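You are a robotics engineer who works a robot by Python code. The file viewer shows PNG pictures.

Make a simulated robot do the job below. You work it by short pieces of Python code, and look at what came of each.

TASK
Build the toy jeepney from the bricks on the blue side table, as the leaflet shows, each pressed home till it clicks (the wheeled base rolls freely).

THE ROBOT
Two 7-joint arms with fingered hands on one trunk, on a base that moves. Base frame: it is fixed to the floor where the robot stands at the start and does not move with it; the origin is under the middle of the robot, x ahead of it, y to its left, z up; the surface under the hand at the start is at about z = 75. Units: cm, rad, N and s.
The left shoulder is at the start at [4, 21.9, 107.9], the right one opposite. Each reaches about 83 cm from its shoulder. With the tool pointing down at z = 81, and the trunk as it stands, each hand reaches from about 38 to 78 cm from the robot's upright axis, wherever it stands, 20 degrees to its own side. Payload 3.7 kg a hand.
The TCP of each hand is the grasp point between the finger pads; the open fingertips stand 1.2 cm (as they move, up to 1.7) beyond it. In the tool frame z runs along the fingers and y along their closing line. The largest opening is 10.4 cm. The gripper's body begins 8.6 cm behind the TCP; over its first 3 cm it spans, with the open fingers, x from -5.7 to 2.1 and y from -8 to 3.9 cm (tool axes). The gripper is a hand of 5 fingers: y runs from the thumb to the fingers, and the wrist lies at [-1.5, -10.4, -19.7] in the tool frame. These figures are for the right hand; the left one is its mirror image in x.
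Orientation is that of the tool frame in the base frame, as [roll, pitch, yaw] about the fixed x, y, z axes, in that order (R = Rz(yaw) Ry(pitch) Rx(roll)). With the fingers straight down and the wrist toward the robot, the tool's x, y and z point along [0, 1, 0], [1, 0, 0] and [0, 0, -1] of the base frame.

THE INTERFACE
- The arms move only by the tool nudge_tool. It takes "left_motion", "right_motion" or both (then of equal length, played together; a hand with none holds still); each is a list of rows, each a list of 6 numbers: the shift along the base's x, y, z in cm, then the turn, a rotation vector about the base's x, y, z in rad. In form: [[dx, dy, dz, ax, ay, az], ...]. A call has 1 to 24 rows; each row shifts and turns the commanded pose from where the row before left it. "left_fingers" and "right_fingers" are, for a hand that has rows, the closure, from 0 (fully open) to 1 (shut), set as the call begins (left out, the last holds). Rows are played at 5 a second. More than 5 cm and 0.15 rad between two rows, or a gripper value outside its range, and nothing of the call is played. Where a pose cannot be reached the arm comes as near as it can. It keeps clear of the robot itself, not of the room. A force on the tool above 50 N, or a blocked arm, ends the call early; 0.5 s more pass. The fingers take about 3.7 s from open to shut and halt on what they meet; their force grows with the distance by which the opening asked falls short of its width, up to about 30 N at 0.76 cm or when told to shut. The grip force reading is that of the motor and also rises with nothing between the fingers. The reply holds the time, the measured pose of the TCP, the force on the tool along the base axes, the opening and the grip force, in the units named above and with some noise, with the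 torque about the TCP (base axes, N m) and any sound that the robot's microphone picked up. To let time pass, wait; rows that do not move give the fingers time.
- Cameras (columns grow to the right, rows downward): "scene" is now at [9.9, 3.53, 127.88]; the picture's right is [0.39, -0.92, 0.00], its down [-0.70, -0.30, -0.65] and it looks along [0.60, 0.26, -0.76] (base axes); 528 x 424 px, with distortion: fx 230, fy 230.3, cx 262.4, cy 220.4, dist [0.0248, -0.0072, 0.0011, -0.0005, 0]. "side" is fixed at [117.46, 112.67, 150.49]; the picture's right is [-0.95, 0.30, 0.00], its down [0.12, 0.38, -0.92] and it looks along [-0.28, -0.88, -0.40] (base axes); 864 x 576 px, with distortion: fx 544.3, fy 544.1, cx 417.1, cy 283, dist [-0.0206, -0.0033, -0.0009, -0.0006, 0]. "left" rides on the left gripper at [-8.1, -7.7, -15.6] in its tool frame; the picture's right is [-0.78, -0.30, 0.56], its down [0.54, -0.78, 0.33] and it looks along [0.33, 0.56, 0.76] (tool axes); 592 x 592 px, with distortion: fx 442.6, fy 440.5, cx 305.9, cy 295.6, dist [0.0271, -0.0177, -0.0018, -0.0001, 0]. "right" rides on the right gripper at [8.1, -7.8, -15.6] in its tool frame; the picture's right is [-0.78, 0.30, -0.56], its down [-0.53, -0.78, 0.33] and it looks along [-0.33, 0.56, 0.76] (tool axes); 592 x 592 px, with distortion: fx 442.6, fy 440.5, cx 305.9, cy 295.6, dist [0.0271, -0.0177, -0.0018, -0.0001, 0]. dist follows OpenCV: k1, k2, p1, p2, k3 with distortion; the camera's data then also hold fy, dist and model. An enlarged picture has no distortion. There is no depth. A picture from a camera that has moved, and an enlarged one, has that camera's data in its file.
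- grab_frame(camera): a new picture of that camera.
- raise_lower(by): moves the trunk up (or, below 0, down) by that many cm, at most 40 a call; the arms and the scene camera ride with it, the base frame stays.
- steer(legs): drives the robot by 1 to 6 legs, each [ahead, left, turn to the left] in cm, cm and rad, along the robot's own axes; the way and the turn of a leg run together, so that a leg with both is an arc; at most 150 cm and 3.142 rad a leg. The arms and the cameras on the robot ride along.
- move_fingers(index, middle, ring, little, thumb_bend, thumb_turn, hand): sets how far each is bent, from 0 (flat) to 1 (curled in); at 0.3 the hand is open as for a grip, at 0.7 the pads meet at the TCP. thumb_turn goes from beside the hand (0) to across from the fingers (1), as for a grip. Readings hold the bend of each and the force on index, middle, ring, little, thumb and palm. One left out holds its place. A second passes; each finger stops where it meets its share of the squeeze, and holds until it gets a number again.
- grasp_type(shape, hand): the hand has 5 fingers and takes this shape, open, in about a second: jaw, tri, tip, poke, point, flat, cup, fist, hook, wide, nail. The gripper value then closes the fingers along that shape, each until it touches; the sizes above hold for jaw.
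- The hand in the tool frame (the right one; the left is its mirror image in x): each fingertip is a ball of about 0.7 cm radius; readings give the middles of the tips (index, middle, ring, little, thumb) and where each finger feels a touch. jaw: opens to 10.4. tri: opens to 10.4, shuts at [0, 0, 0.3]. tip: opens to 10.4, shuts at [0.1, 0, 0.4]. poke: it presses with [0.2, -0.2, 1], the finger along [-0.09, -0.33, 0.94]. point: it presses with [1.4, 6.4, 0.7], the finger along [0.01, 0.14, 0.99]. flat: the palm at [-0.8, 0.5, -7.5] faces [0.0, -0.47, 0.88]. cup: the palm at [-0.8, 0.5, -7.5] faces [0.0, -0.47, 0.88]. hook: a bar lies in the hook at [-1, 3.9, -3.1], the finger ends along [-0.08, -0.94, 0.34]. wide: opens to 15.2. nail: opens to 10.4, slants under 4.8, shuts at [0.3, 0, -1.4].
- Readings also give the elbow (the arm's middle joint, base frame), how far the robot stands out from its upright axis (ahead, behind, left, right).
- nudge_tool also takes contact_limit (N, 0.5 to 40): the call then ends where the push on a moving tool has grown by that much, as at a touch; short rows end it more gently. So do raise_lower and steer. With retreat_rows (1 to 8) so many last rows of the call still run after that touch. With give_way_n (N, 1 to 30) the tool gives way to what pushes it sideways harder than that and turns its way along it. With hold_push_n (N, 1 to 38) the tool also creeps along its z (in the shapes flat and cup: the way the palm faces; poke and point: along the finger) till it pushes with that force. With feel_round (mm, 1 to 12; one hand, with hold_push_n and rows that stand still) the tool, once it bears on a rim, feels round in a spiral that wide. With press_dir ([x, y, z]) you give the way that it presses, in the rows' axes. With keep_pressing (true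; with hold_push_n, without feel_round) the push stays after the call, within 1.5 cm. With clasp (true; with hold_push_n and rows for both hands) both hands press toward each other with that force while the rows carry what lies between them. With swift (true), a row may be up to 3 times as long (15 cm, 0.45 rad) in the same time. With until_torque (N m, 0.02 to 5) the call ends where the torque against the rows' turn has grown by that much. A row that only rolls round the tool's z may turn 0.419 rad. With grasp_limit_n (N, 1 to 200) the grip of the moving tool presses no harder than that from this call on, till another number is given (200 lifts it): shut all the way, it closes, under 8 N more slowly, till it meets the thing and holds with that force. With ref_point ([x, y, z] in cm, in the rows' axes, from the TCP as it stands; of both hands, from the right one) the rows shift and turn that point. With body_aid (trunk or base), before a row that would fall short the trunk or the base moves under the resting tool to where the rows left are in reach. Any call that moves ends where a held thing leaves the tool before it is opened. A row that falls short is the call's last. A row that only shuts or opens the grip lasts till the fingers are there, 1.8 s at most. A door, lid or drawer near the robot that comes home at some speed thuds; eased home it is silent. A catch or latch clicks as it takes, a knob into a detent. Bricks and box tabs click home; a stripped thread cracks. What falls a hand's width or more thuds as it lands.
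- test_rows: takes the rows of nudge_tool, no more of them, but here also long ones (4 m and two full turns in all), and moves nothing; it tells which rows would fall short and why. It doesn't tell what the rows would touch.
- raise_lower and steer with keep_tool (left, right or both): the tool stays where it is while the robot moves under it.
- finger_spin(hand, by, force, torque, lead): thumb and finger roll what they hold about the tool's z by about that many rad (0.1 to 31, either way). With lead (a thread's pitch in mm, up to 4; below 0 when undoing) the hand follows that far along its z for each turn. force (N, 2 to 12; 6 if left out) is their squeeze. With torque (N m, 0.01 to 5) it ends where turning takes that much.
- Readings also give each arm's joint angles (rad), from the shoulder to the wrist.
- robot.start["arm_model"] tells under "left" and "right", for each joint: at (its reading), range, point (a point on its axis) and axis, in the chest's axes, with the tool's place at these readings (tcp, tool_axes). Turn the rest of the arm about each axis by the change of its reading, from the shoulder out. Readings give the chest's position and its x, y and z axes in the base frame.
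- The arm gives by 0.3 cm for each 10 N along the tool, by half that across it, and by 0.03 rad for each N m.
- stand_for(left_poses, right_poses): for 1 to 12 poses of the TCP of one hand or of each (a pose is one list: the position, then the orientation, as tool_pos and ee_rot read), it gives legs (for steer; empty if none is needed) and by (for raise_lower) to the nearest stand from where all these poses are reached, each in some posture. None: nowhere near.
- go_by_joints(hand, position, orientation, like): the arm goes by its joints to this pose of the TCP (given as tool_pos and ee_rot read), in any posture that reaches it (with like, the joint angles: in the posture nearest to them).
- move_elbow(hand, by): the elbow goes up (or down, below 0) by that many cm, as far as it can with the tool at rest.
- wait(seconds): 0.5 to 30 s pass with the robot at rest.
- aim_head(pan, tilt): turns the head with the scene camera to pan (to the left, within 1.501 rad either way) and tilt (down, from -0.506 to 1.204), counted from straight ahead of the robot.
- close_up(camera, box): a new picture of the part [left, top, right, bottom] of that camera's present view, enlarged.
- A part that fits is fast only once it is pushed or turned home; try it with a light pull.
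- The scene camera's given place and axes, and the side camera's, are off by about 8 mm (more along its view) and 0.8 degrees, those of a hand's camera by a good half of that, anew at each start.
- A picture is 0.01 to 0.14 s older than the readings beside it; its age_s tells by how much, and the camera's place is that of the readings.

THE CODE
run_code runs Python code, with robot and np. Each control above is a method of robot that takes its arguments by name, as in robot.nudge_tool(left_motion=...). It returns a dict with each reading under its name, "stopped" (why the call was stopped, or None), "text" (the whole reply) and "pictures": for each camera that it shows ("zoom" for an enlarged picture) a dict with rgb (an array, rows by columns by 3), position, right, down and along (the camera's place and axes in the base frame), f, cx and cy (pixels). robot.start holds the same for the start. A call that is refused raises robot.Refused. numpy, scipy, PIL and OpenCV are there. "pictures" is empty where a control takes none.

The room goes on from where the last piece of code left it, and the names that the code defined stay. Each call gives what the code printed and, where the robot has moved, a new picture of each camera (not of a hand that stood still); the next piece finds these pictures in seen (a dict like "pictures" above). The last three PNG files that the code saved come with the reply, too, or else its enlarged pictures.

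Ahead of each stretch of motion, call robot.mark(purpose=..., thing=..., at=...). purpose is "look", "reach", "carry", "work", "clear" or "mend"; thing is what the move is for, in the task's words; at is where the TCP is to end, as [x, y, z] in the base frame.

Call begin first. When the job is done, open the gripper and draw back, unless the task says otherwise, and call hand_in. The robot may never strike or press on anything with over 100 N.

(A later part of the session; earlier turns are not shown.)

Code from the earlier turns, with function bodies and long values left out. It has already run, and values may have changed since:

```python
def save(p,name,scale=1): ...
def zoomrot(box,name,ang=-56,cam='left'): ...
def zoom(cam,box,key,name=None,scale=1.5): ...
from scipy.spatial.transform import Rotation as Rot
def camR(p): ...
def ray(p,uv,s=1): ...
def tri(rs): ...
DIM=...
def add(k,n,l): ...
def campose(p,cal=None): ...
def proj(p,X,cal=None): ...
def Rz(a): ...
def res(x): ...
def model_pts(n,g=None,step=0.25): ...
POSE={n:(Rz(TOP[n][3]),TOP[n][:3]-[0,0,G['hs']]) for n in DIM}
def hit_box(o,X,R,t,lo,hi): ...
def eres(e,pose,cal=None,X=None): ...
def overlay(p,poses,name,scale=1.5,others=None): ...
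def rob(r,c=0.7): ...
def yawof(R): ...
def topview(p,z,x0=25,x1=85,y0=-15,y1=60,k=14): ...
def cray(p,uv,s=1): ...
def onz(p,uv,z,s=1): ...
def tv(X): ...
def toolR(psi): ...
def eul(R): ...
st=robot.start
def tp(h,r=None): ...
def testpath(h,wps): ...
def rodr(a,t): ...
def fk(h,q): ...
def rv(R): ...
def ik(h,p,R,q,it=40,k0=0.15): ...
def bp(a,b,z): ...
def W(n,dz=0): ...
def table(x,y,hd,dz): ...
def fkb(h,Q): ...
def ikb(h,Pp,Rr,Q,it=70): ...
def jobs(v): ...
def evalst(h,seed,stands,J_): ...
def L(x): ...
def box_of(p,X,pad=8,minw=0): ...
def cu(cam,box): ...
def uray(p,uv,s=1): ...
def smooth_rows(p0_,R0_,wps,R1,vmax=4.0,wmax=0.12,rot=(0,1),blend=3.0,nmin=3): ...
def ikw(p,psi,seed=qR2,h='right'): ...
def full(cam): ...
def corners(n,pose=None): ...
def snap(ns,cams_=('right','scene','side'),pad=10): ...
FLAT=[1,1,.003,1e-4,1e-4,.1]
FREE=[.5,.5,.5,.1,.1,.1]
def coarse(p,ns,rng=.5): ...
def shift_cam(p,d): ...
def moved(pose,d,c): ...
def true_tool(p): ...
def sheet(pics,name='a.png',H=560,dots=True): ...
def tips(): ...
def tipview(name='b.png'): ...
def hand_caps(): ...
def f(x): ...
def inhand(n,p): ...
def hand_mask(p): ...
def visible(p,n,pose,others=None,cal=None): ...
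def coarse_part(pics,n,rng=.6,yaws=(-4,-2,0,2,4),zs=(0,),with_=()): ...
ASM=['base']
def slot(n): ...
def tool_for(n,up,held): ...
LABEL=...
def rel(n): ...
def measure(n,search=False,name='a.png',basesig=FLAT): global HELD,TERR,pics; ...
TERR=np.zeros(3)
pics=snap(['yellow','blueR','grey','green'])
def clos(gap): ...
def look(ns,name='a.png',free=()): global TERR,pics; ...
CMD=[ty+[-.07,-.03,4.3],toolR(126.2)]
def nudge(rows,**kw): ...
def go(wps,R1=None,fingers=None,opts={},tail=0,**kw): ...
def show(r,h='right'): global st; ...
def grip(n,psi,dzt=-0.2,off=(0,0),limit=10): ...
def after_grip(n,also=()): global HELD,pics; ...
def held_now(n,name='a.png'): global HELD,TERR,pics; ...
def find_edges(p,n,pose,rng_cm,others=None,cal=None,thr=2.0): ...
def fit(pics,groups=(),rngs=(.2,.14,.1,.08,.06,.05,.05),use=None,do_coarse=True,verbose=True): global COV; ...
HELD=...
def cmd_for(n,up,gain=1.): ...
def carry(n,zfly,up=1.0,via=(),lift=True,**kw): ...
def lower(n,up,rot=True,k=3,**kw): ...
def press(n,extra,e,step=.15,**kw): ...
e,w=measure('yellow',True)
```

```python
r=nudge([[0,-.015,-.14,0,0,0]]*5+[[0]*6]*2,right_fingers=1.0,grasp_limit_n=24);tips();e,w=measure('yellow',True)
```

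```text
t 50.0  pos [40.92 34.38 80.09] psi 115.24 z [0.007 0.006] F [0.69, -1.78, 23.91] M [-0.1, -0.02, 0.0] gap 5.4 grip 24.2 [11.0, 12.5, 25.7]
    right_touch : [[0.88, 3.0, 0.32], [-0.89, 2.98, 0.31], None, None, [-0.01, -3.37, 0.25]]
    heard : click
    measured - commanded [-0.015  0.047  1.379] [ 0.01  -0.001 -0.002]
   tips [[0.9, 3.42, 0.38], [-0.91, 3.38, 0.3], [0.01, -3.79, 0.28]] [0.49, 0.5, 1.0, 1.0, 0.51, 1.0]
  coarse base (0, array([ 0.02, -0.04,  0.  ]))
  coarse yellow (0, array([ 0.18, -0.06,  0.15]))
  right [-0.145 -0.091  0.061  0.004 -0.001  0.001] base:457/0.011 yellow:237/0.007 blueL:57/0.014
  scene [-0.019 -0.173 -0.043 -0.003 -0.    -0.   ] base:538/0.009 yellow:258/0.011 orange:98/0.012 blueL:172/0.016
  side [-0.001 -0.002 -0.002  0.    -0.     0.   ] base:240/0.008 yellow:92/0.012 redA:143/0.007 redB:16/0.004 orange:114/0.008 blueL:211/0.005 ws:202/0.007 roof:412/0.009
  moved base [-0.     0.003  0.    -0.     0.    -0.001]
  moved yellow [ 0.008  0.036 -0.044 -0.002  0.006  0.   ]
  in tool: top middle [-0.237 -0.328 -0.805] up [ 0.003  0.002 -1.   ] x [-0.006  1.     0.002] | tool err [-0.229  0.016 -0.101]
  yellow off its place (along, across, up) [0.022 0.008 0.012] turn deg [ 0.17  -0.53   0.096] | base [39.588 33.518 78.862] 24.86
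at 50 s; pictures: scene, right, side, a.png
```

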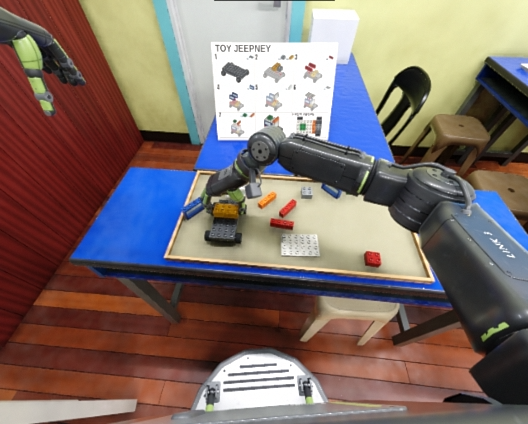

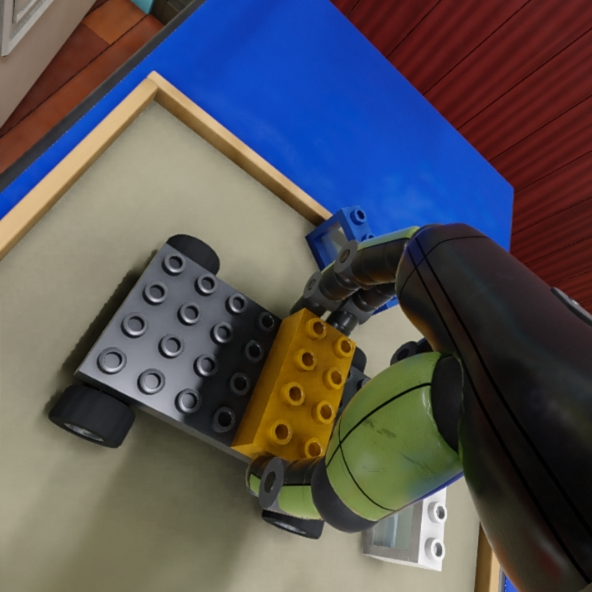

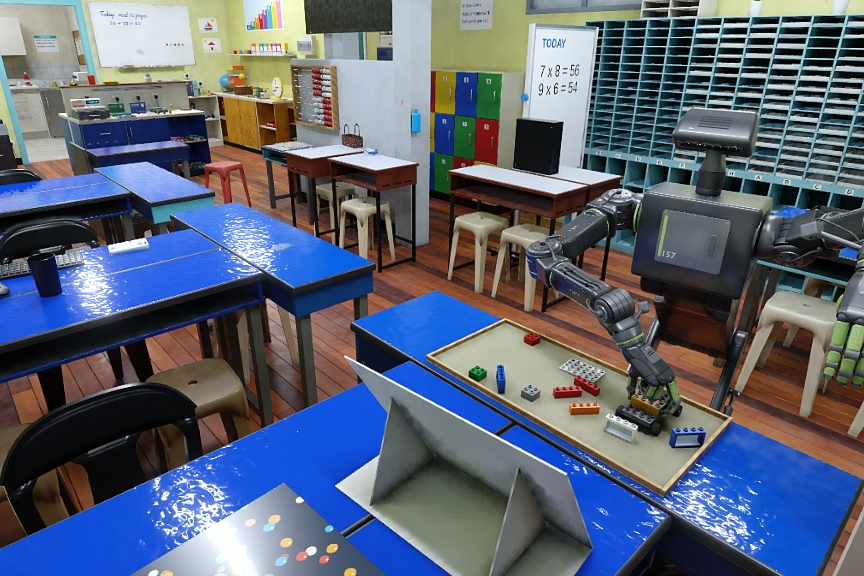

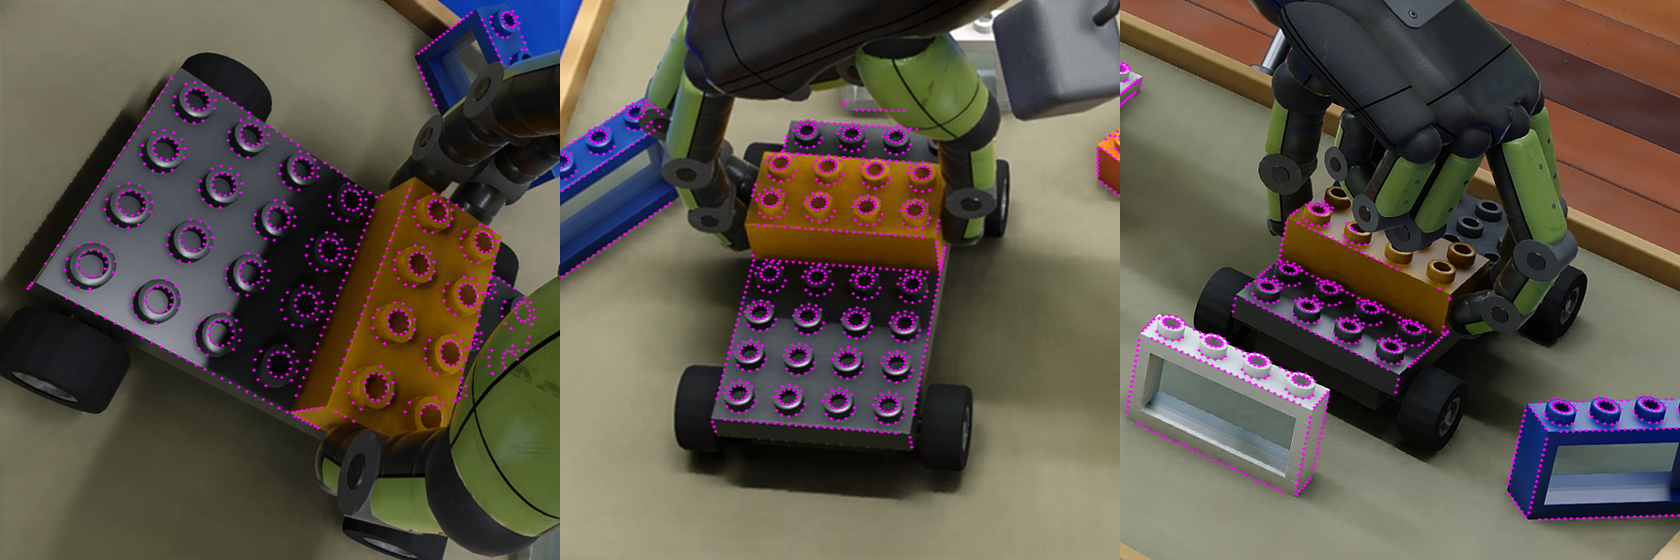

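```python
def release(n,width,unload,rise=2.6,opn=1.0):
    POSE[n]=slot(n)
    if n not in ASM: ASM.append(n)
    robot.mark(purpose='clear',thing=LABEL[n],at=L(CMD[0]+[0,0,unload+rise]))
    k=max(2,int(np.ceil(unload/.4)));r=nudge([[0,0,unload/k,0,0,0]]*k)
    z=np.array([0,0,0,0,.1,.25,.35,.3])*rise
    return nudge([[0,0,a,0,0,0] for a in z],right_fingers=clos(width+opn))
def hover(n,psi,gap,zfly,up=2.3,off=(0,0),**kw):
    R1=toolR(psi);t=POSE[n][1]+R1@[off[0],off[1],0];robot.mark(purpose='reach',thing=LABEL[n],at=L(t-[0,0,.2]));t=t-OFFS;p=CMD[0]
    d=(t-p)*[1,1,0];d/=np.linalg.norm(d)
    return go([np.r_[(p+d*1.0)[:2],zfly],np.r_[(t-d*1.0)[:2],zfly],t+[0,0,up]],R1,fingers=clos(gap),**{**dict(vmax=3,rot=(.05,.95)),**kw})
OFFS=np.array([0,-.22,-.13])
r=release('yellow',6.4,1.4)
r=hover('grey',116.8,4.8,85.5,off=(-.25,0));tips()
look(['grey','redB'])
def check_base(name='b.png'):
    ps=snap(ASM,('scene','side'));coarse_part(ps,'base',.7,(-2,-1,0,1,2),with_=ASM[1:]);fit(ps,[(ASM,FLAT)],verbose=False);sheet(ps,name);print('  base',POSE['base'][1],yawof(POSE['base'][0]))
check_base()
```

```text
t 51.2  pos [41.01 34.23 80.17] psi 115.36 z [ 0.006 -0.002] F [-0.7, 0.0, 4.3] M [0.05, 0.07, 0.01] gap 5.31 grip 24.6 [11.4, 12.3, 23.1]
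    right_touch : [[0.86, 3.1, 0.39], [-0.89, 3.02, 0.26], None, None, [0.13, -3.32, 0.34]]
    measured - commanded [ 0.075 -0.103  0.059] [ 0.001  0.001 -0.   ]
t 54.4  pos [41.08 34.1  82.41] psi 115.36 z [ 0.005 -0.004] F [-0.8, -0.1, 0.2] M [0.01, 0.01, -0.02] gap 7.42 grip 0.1 [0.1, 0.0, 0.1]
    measured - commanded [ 0.145 -0.233 -0.301] [-0.     0.001 -0.   ]
t 58.3  pos [61.33 19.3  79.91] psi 116.79 z [-0.002 -0.002] F [0.2, -0.1, -0.6] M [-0.02, -0.02, -0.01] gap 4.61 grip 0.0 [0.0, 0.0, 0.0]
    measured - commanded [ 0.145 -0.145 -0.103] [-0.002  0.002 -0.   ]
   tips [[0.86, 3.09, 0.37], [-0.85, 3.13, 0.4], [-0.04, -3.23, 0.24]] [0.52, 0.52, 0.95, 0.96, 0.53, 1.0]
  right [-0.001 -0.035  0.001 -0.001 -0.001  0.001] grey:163/0.008 redA:67/0.008 redB:187/0.008 orange:167/0.011 ws:24/0.006
  scene [-0.014 -0.157 -0.1   -0.002 -0.     0.   ] grey:174/0.013 redA:169/0.009 redB:191/0.012 orange:188/0.012 blueR:121/0.015 roof:95/0.008
  side [-0.003 -0.006 -0.003  0.    -0.    -0.   ] grey:130/0.006 redA:168/0.008 redB:174/0.008 orange:180/0.007 blueR:222/0.010 ws:92/0.009 roof:698/0.010 green:50/0.009
  tool err [-0.024 -0.012 -0.008] [-0.002  0.    -0.001]
  coarse base (0, array([-0.04, -0.04,  0.  ]))
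  base [39.538 33.494 78.864] 24.85940427068703
at 58 s; pictures: scene, right, side, a.png, b.png
```

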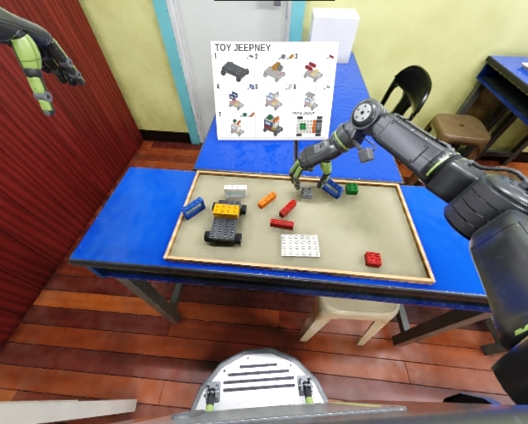

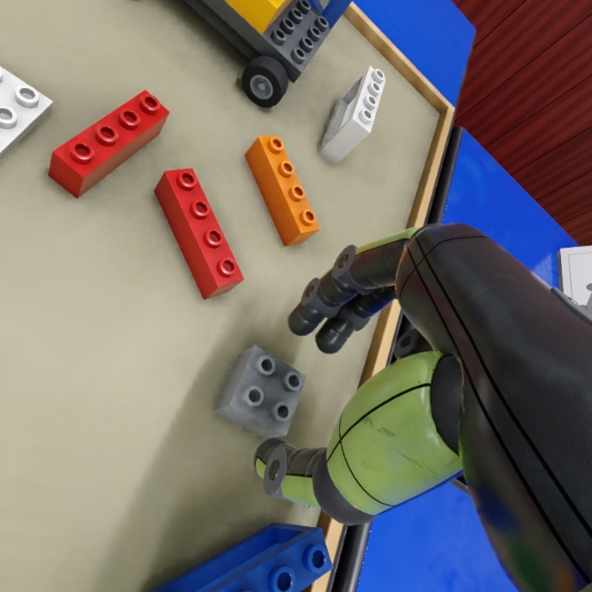

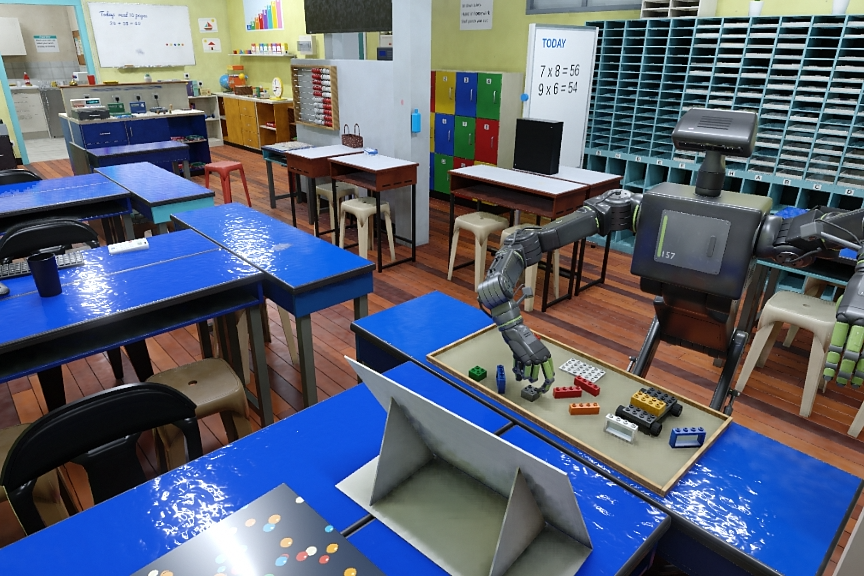

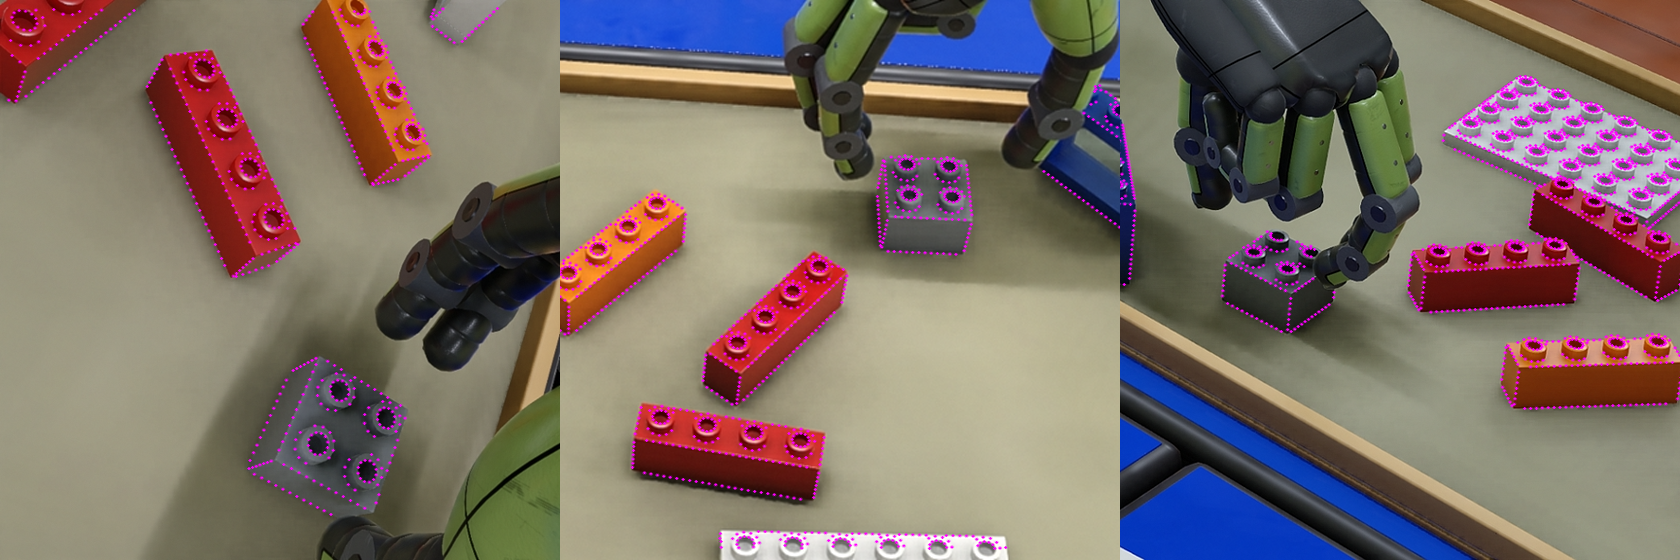

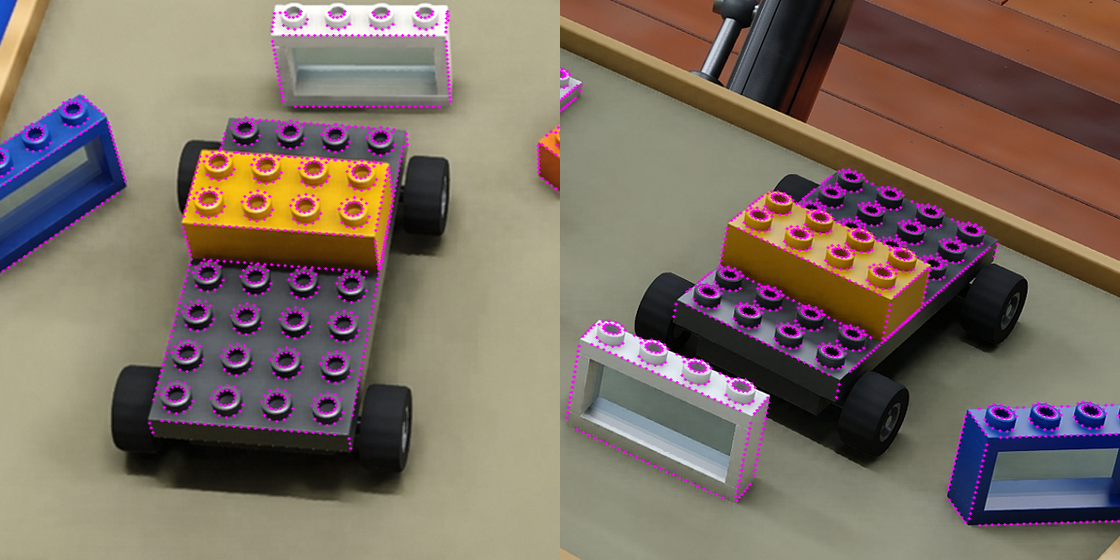

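```python
def hand_caps(T=None):
    T=np.array(st['right_fingertips']) if T is None else T;c=[]
    for i in(0,1):
        y=T[i][1];k1=T[i]+[0,.55+.12*(5.6-y),-.95];k2=np.array([T[i][0]*1.1,3.1+.58*y,-2.9-.1*y]);k3=np.array([T[i][0]*1.2,2.6,-7.3])
        c+=[(T[i],k1,.88,.95),(k1,k2,.95,1.1),(k2,k3,1.1,1.3)]
    c+=[(np.array([-2.6,1.2,-3.]),np.array([-2.6,2.3,-7.2]),1.15,1.2),(np.array([-2.6,1.2,-3.]),np.array([-2.5,-1.1,-4.]),1.15,1.),(np.array([-4.1,.9,-4.]),np.array([-4.4,1.7,-7.6]),1.1,1.2),(np.array([-4.1,.9,-4.]),np.array([-3.8,-1.3,-4.7]),1.1,1.)]
    k1=T[4]+[0,-.27*(5.9+T[4][1]),-2.4];k2=np.array([0,-3.1+.3*T[4][1],-5.5]);k3=np.array([.5,-3.6,-9])
    c+=[(T[4],k1,.9,1.1),(k1,k2,1.1,1.3),(k2,k3,1.5,2.0),(np.array([-1.5,0.5,-9.5]),np.array([-1.5,-10.4,-19.7]),3.3,4)]
    return c
def clearance(t,R,gap,skip=()):
    y=gap/2+.78;T=np.array([[.88,y,.38],[-.88,y,.38],[0,0,0],[0,0,0],[0,-y,.33]]);C=[];Rr=[]
    for a,b,r0,r1 in hand_caps(T):
        for f in np.linspace(0,1,6): C.append(t+R@(a+f*(b-a)));Rr.append(r0+f*(r1-r0)-.08)
    C=np.array(C);out={}
    for n,(Rb_,tb_) in POSE.items():
        if n in skip: continue
        a,b,h=DIM[n];q=(C-tb_)@Rb_
        d=np.minimum(np.linalg.norm(q-np.clip(q,[-a*.8,-b*.8,-h],[a*.8,b*.8,0]),axis=1),np.linalg.norm(q-np.clip(q,[-a*.8+.33,-b*.8+.33,0],[a*.8-.33,b*.8-.33,.42]),axis=1))-Rr
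        if d.min()<1.5: out[n]=(round(float(d.min()),2),int(d.argmin()//6))
    return out
def grip(n,psi,dzt=-0.2,off=(0,0),limit=10):
    R1=toolR(psi);t=POSE[n][1]+[0,0,dzt]+R1@[off[0],off[1],0];cl=clearance(t,R1,st['right_finger_gap']);print('  clearance',cl)
    assert all(v[0]>.1 for v in cl.values())
    tgt=CMD[0]+t-(tp('right')[0]+TERR)
    r=go([np.r_[tgt[:2],(CMD[0][2]+tgt[2])/2],tgt],R1,vmax=.8)
    if r['stopped']: return r
    r=nudge([[0]*6],right_fingers=1.0,grasp_limit_n=limit);tips();return r
def after_grip(n,also=()):
    global HELD,pics,TERR
    pics=snap([n,*also],pad=24);fit(pics,use=[m for m in POSE if m!=n],verbose=False);coarse_part(pics,n)
    fit(pics,[([n],FREE)],do_coarse=False,verbose=False);sheet(pics);HELD=inhand(n,pics[0]);TERR=true_tool(pics[0])[0]-tp('right')[0]
r=grip('grey',116.8,-.15,(-.25,.1),limit=9);after_grip('grey',['redB'])
```

```text
clearance {'grey': (0.56, 10)}
t 59.6  pos [61.17 19.38 77.41] psi 116.79 z [-0.002 -0.002] F [0.4, 0.0, -0.1] M [0.03, 0.02, 0.01] gap 4.61 grip 0.1 [0.0, 0.1, 0.0]
    measured - commanded [ 0.151 -0.092 -0.134] [-0.002  0.002 -0.   ]
t 61.1  pos [61.19 19.36 77.42] psi 116.79 z [-0.002 -0.002] F [-0.29, -0.18, 0.21] M [-0.01, 0.0, 0.0] gap 2.74 grip 9.1 [4.4, 5.0, 9.3]
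    right_touch : [[0.9, 1.61, 0.37], [-0.94, 1.62, 0.36], None, None, [-0.03, -1.57, 0.31]]
    measured - commanded [ 0.171 -0.112 -0.124] [-0.002  0.002 -0.   ]
   tips [[0.82, 2.07, 0.32], [-0.94, 2.15, 0.33], [-0.02, -2.09, 0.29]] [0.59, 0.6, 0.98, 0.99, 0.6, 1.0]
  coarse grey (0, array([-0.06,  0.12,  0.  ]))
  in tool: top middle [ 0.247  0.02  -0.231] up [ 0.008  0.006 -1.   ] x [-1.    -0.015 -0.008] | tool err [-0.094 -0.051 -0.004]
at 61 s; pictures: scene, right, side, a.png
```

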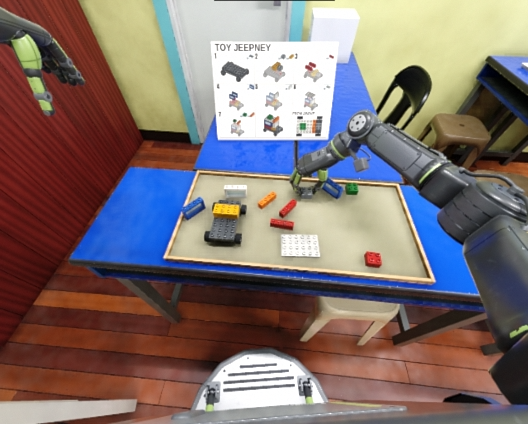

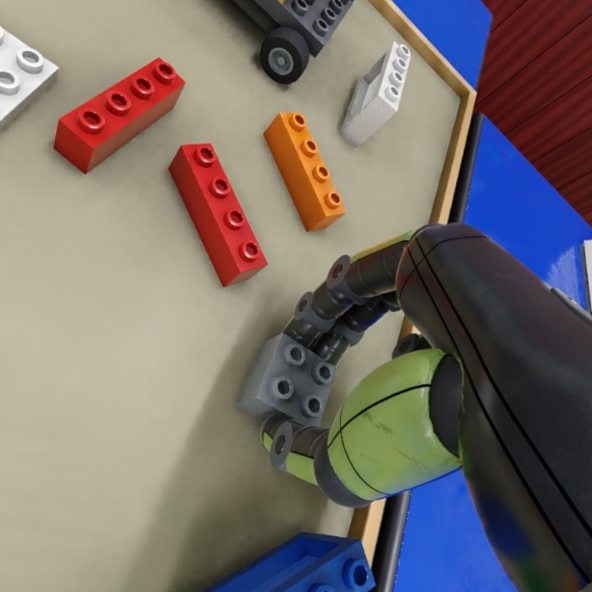

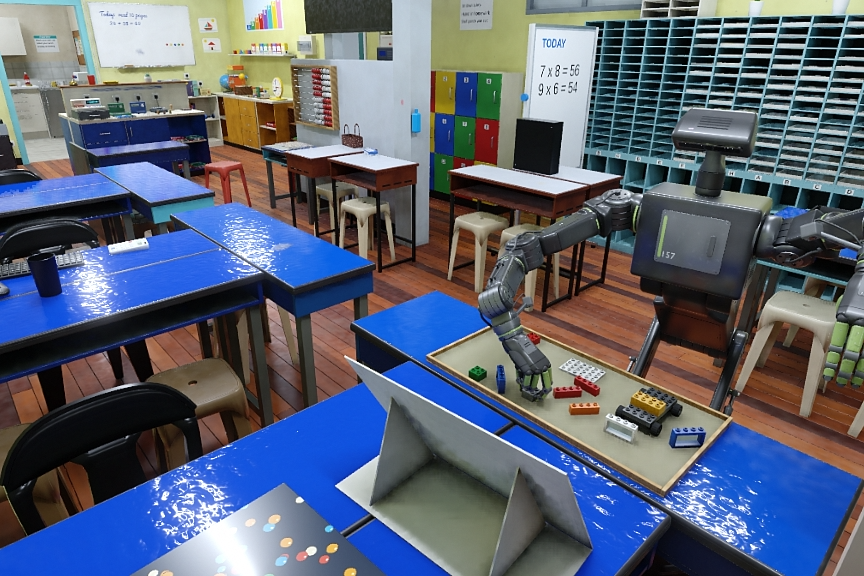

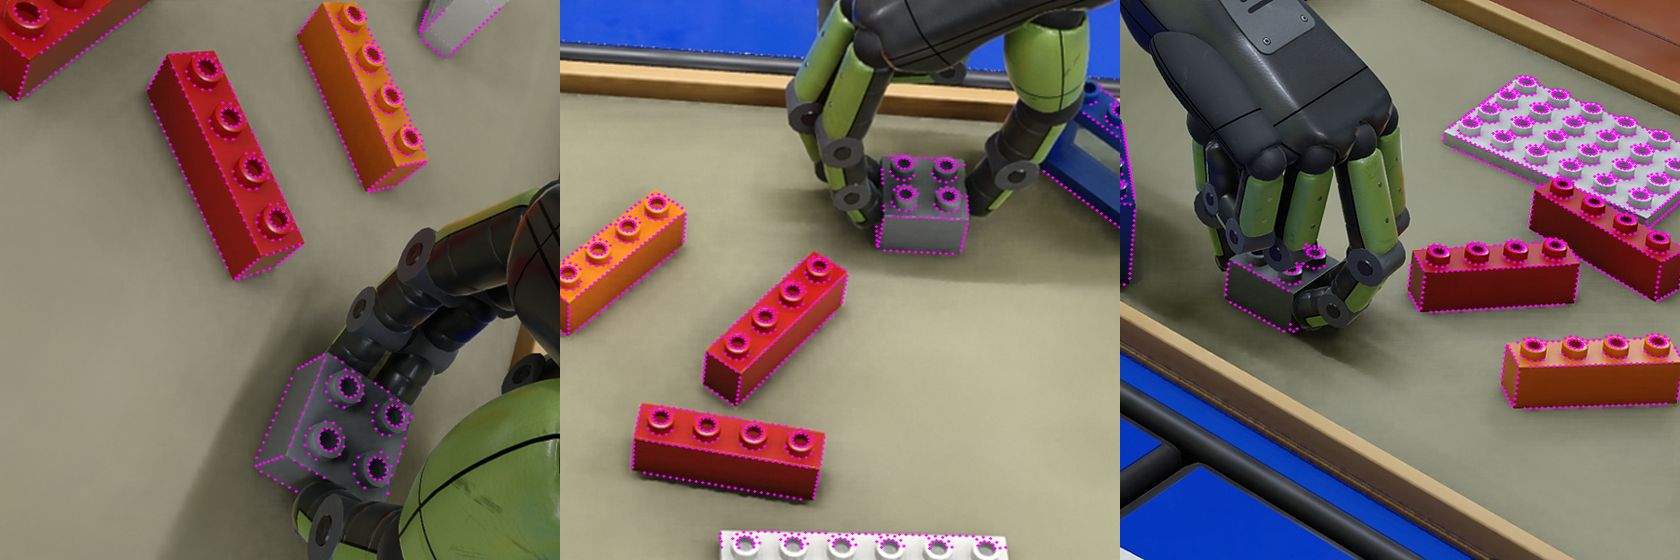

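```python
def cmd_for(n,up,gain=1.,along=0.):
    R,t=slot(n);t=t+POSE['base'][0][:,0]*along;Rb_,tb_=POSE[n];D=Rot.from_rotvec(rv(R@Rb_.T)*gain).as_matrix();tt=tp('right')[0]+TERR
    return CMD[0]+(t+[0,0,up]+D@(tt-tb_)-tt),D@CMD[1]
def carry(n,zfly,up=1.0,via=(),along=0.,lift=True,**kw):
    p1,R1=cmd_for(n,up,along=along);p=CMD[0];robot.mark(purpose='carry',thing=LABEL[n],at=L(tool_for(n,0,HELD)[0]))
    print('  clearance at the place',clearance(*tool_for(n,0,HELD),st['right_finger_gap'],[n]))
    return go(([[p[0],p[1],zfly]] if lift else [])+[*via,[p1[0],p1[1],zfly],p1],R1,**{**dict(rot=(.12,.88),blend=4,vmax=2.6),**kw})
def measure(n,search=False,name='a.png',basesig=FLAT,verbose=False):
    global HELD,pics,TERR
    t,R=tp('right');t=t+TERR;POSE[n]=(R@HELD[0],t+R@HELD[1])
    pics=snap(ASM+[n]);rest=[m for m in POSE if m!=n]
    if search: coarse_part(pics[1:],'base',.7,(-2,-1,0,1,2),with_=ASM[1:])
    fit(pics,[(ASM,FLAT)],use=rest,verbose=False,rngs=(.2,.14,.1,.08))
    t,R=true_tool(pics[0]);POSE[n]=(R@HELD[0],t+R@HELD[1])
    if search: coarse_part(pics,n,.3,(-3,-1.5,0,1.5,3),(-.15,0,.15,.3))
    fit(pics,[(ASM,basesig),([n],FREE)],do_coarse=False,verbose=verbose);sheet(pics,name);HELD=inhand(n,pics[0]);TERR=true_tool(pics[0])[0]-tp('right')[0];return rel(n)
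r=carry('grey',84.5,up=1.3,along=.55);tips()
if not r['stopped']: e,w=measure('grey',True)
```

```text
clearance at the place {'base': (0.09, 3), 'yellow': (0.09, 0)}
t 64.8  pos [44.6  35.89 81.82] psi 115.76 z [-0.011 -0.001] F [-0.7, 0.8, -0.4] M [-0.01, -0.02, -0.02] gap 2.47 grip 8.9 [4.2, 4.8, 8.9]
    right_touch : [[0.77, 1.57, 0.35], [-0.92, 1.63, 0.41], None, None, [-0.01, -1.56, 0.31]]
    measured - commanded [ 0.056 -0.106 -0.16 ] [-0.006  0.005  0.001]
   tips [[0.74, 2.0, 0.34], [-0.94, 2.15, 0.33], [-0.02, -2.09, 0.29]] [0.59, 0.6, 1.0, 1.0, 0.61, 1.0]
  coarse base (0, array([-0.04, -0.04,  0.  ]))
  coarse grey (1.5, array([ 0.  , -0.12,  0.  ]))
  in tool: top middle [ 0.315 -0.112 -0.242] up [ 0.036  0.001 -0.999] x [-0.999  0.004 -0.036] | tool err [-0.12   0.051 -0.072]
  grey off its place (along, across, up) [0.451 0.034 1.206] turn deg [ 0.203 -1.417  1.095] | base [39.537 33.494 78.868] 24.84
at 65 s; pictures: scene, right, side, a.png
```

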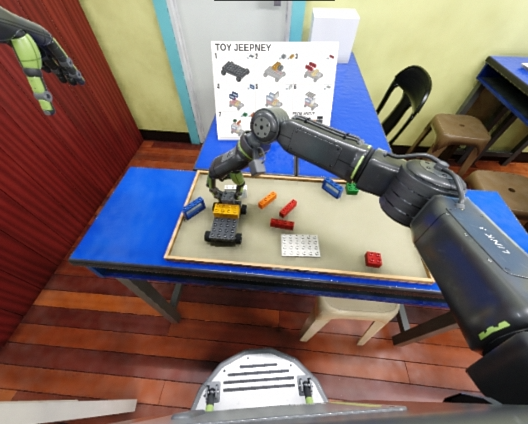

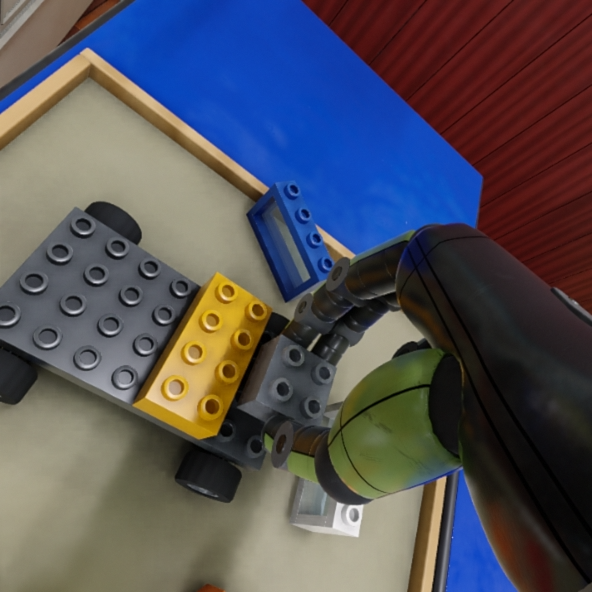

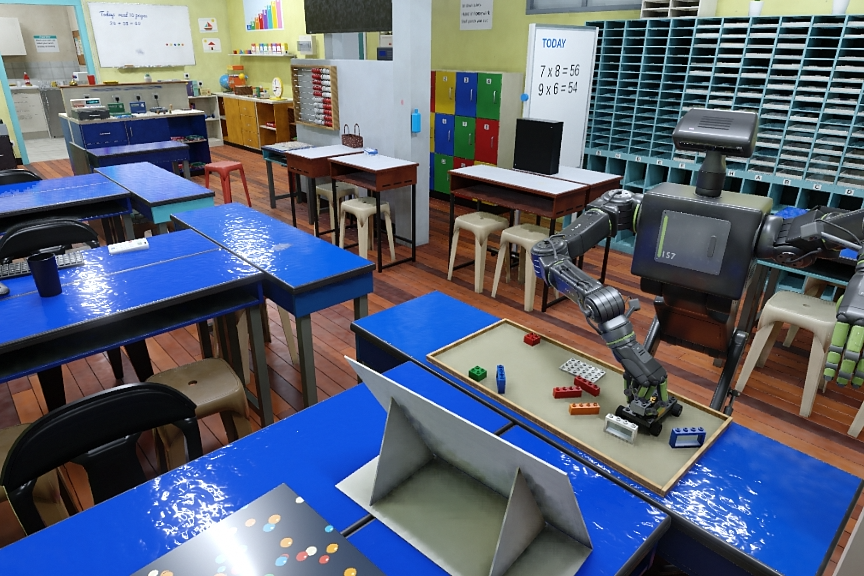

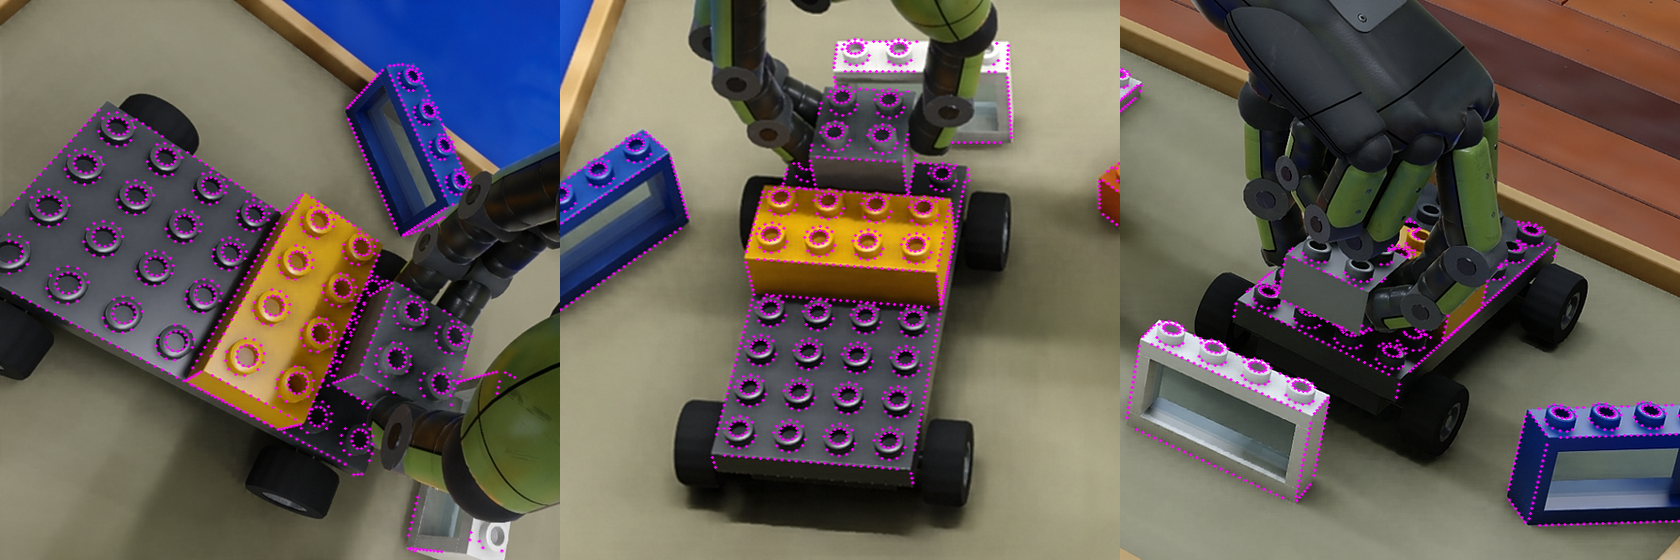

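```python
def lower(n,up,gain=1.,k=4,along=0.,**kw):
    R,t=slot(n);h=DIM[n][2];Rb_,tb_=POSE[n];w=rv(R@Rb_.T)*gain;D=Rot.from_rotvec(w).as_matrix();tt=tp('right')[0]+TERR
    d=(t-R[:,2]*h+[0,0,up]+POSE['base'][0][:,0]*along)+D@(tt-(tb_-Rb_[:,2]*h))-tt
    a=np.r_[np.ones(k-1),0]/(k-1)
    return nudge([np.r_[d[:2]*f,d[2]/k,w*f] for f in a],**kw)
r=lower('grey',.58,gain=.85,along=.04);e,w=measure('grey',True)
```

```text
t 65.8  pos [44.22 35.64 81.01] psi 114.79 z [-0.025 -0.012] F [-1.2, -0.3, 1.1] M [0.0, 0.03, -0.01] gap 2.56 grip 9.1 [4.7, 4.5, 9.3]
    right_touch : [[0.93, 1.62, 0.38], [-0.85, 1.59, 0.36], None, None, [0.03, -1.55, 0.32]]
    measured - commanded [ 0.001 -0.168 -0.338] [-0.006  0.001  0.   ]
  coarse base (0, array([-0.04, -0.04,  0.  ]))
  coarse grey (0, array([0.06, 0.06, 0.15]))
  in tool: top middle [ 0.24  -0.084 -0.431] up [ 0.015  0.008 -1.   ] x [-1.     0.006 -0.015] | tool err [-0.132  0.009 -0.103]
  grey off its place (along, across, up) [-0.022 -0.056  0.554] turn deg [-0.461  0.888  0.229] | base [39.537 33.495 78.872] 24.84
at 66 s; pictures: scene, right, side, a.png
```

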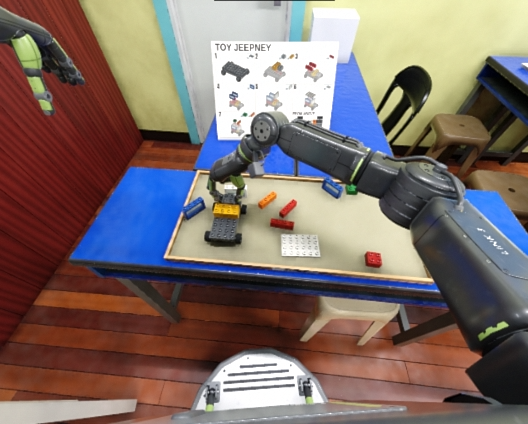

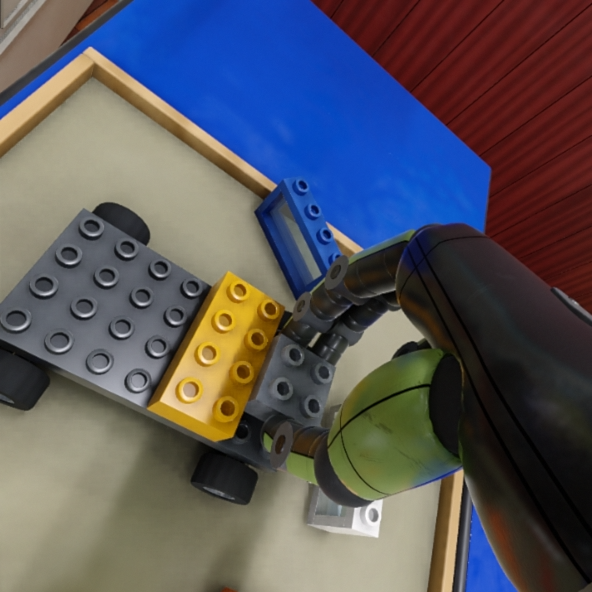

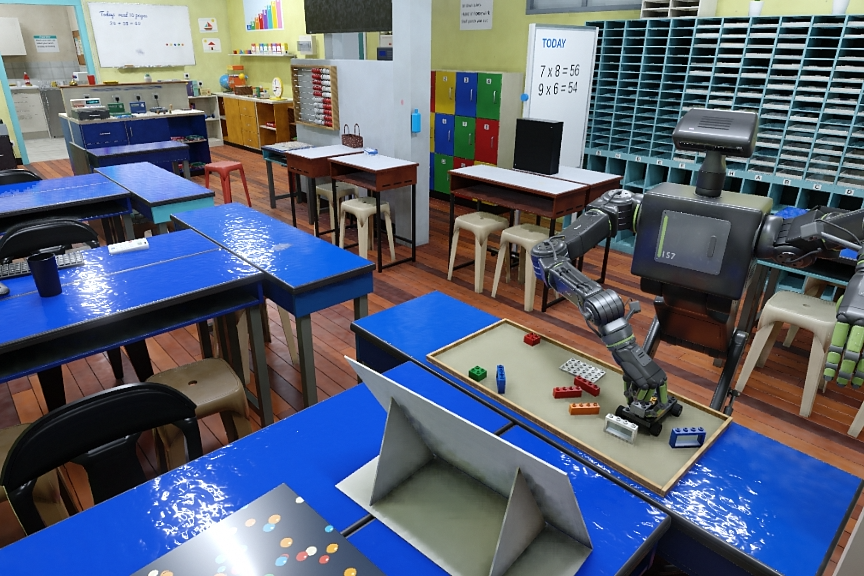

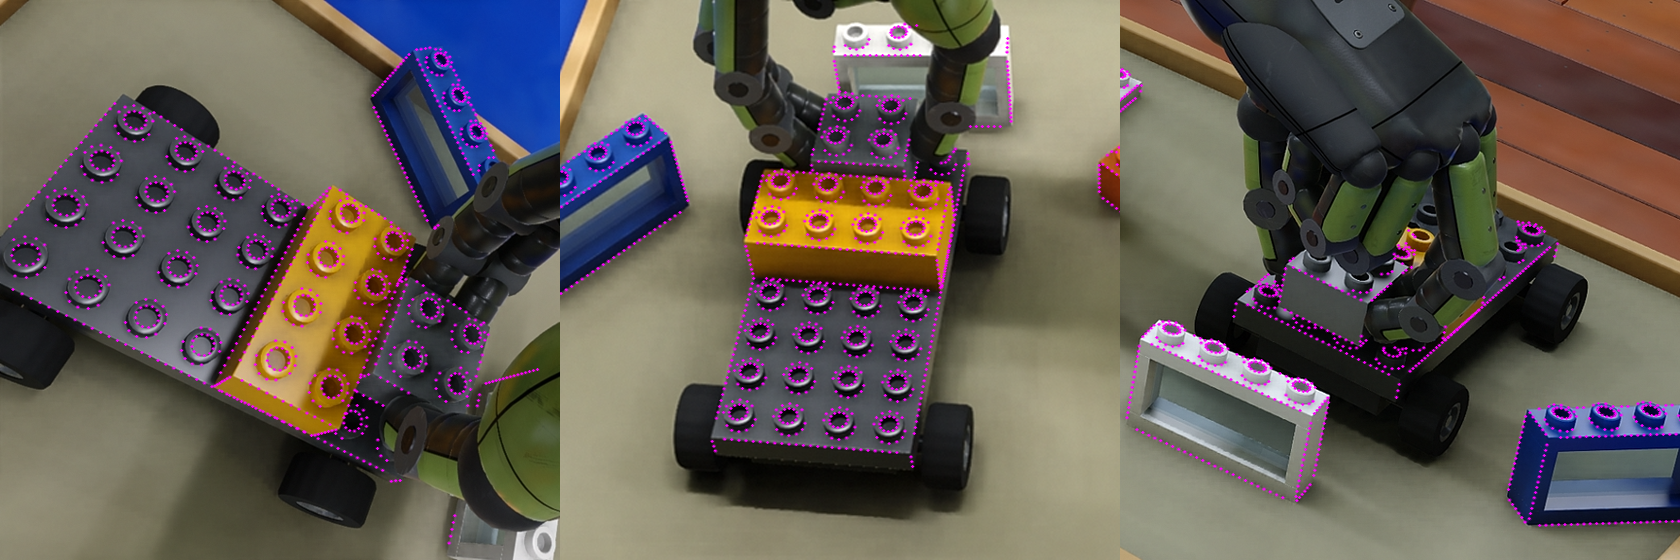

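```python
def press(n,e,w,force=17,grip_=14,gain=.7,step=.15,pos_gain=1.):
    Rb_=POSE['base'][0];ww=-Rb_@w*gain;tt=tp('right')[0]+TERR;arm=tt-(POSE[n][1]-POSE[n][0][:,2]*DIM[n][2])
    c=-Rb_@[e[0],e[1],0]*pos_gain+np.cross(ww,arm);d=e[2]-.35+force/15.5-.06;k=max(2,int(np.ceil(d/step)))
    robot.mark(purpose='work',thing=LABEL[n],at=L(tt+c-[0,0,e[2]]))
    return nudge([np.r_[c[:2],-.06,ww]]+[[0,0,-d/k,0,0,0]]*k+[[0]*6]*2,right_fingers=1.0,grasp_limit_n=grip_)
r=press('grey',e,w);tips();e,w=measure('grey',True)
```

```text
t 68.3  pos [44.28 35.87 80.6 ] psi 114.44 z [-0.02   0.006] F [1.01, -2.15, 11.92] M [-0.06, 0.0, -0.02] gap 2.64 grip 13.8 [7.7, 6.3, 16.6]
    right_touch : [[0.85, 1.5, 0.3], [-0.94, 1.46, 0.44], None, None, [0.06, -1.67, 0.3]]
    measured - commanded [0.075 0.016 0.553] [ 0.003  0.004 -0.003]
   tips [[0.95, 1.93, 0.3], [-0.86, 2.03, 0.43], [-0.02, -2.09, 0.29]] [0.61, 0.6, 1.0, 1.0, 0.6, 1.0]
  coarse base (0, array([-0.04,  0.02,  0.  ]))
  coarse grey (-1.5, array([ 0.06, -0.06,  0.  ]))
  in tool: top middle [ 0.207 -0.136 -0.385] up [-0.066  0.008 -0.998] x [-0.998 -0.002  0.066] | tool err [-0.082 -0.064 -0.003]
  grey off its place (along, across, up) [-0.007  0.014  0.196] turn deg [ 0.38   4.743 -0.034] | base [39.568 33.543 78.874] 24.45
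at 68 s; pictures: scene, right, side, a.png
```

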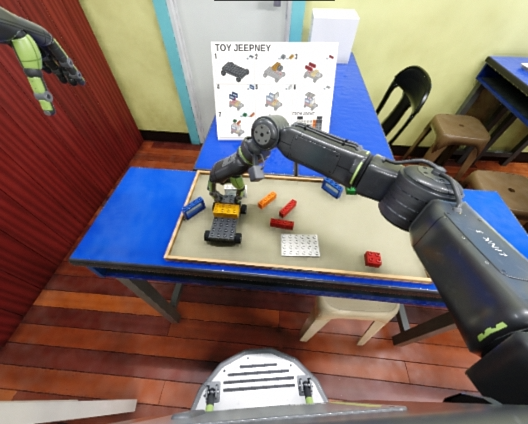

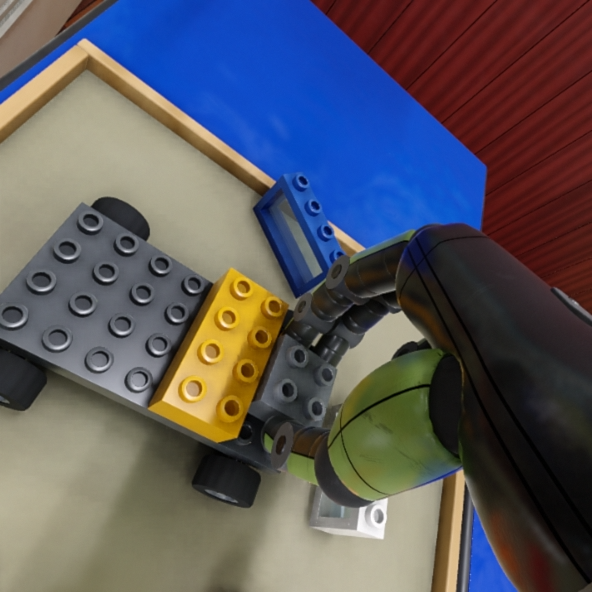

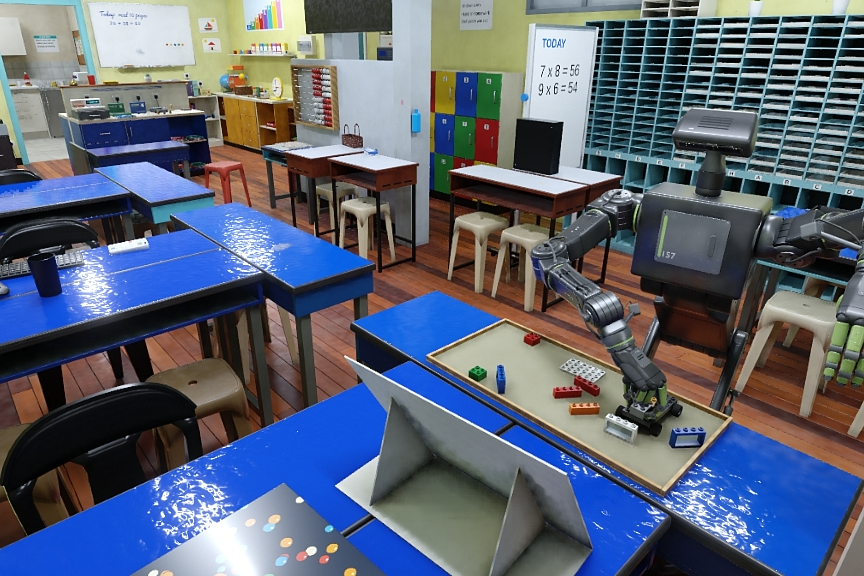

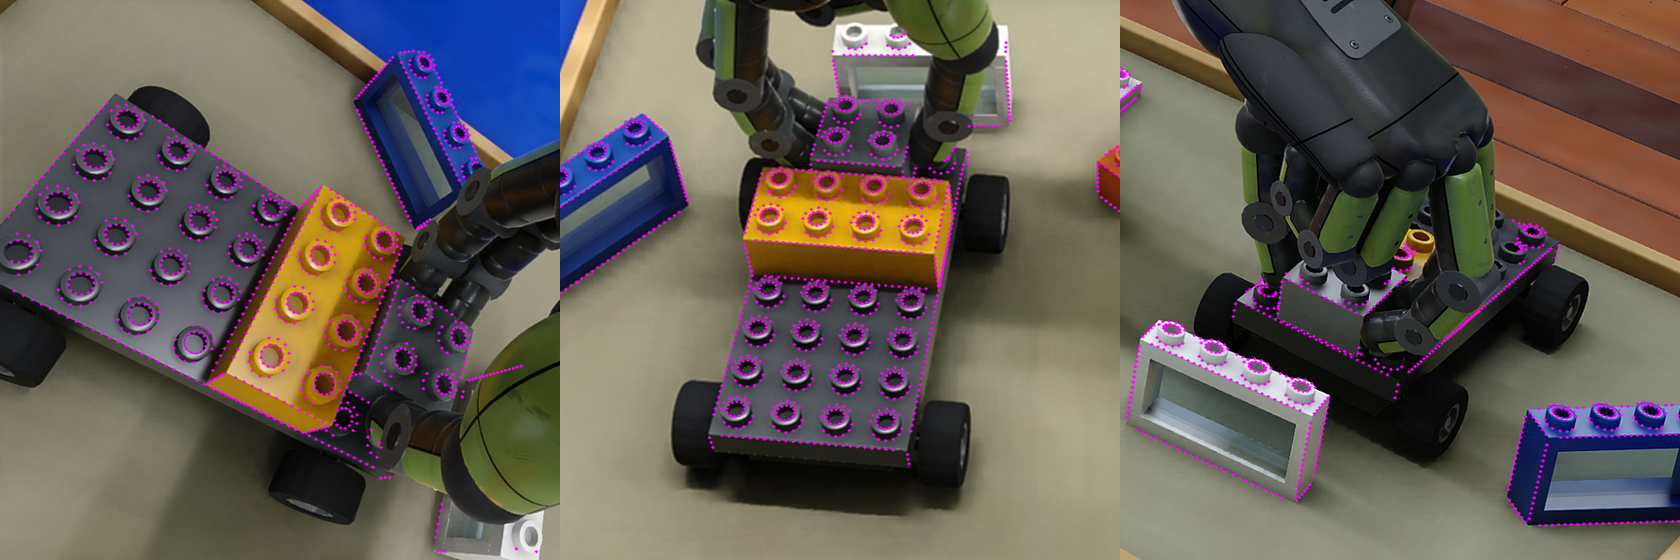

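```python
vb=POSE['base'][0][:,1]
r=nudge([np.r_[-vb[:2]*.02,-.14,-vb*.003]]*4+[[0]*6]*2,right_fingers=1.0,grasp_limit_n=16);tips();e,w=measure('grey',True)
```

```text
t 69.6  pos [44.37 35.8  80.47] psi 114.27 z [-0.009  0.013] F [0.98, -2.42, 20.09] M [-0.23, -0.1, 0.01] gap 2.57 grip 16.2 [7.6, 8.1, 26.9]
    right_touch : [[0.8, 1.53, 0.29], [-0.88, 1.47, 0.4], None, None, [-0.09, -1.84, 0.55]]
    measured - commanded [0.132 0.019 0.983] [ 0.005  0.004 -0.006]
   tips [[0.8, 1.98, 0.34], [-0.86, 2.03, 0.43], [-0.05, -2.13, 0.29]] [0.6, 0.6, 1.0, 1.0, 0.6, 1.0]
  coarse base (0, array([0.08, 0.02, 0.  ]))
  coarse grey (1.5, array([-0.06,  0.12,  0.  ]))
  in tool: top middle [ 0.212 -0.018 -0.413] up [-0.04   0.011 -0.999] x [-0.999  0.004  0.04 ] | tool err [-0.078 -0.075 -0.011]
  grey off its place (along, across, up) [0.007 0.012 0.079] turn deg [0.321 2.586 0.039] | base [39.658 33.586 78.875] 24.49
at 70 s; pictures: scene, side, a.png
```

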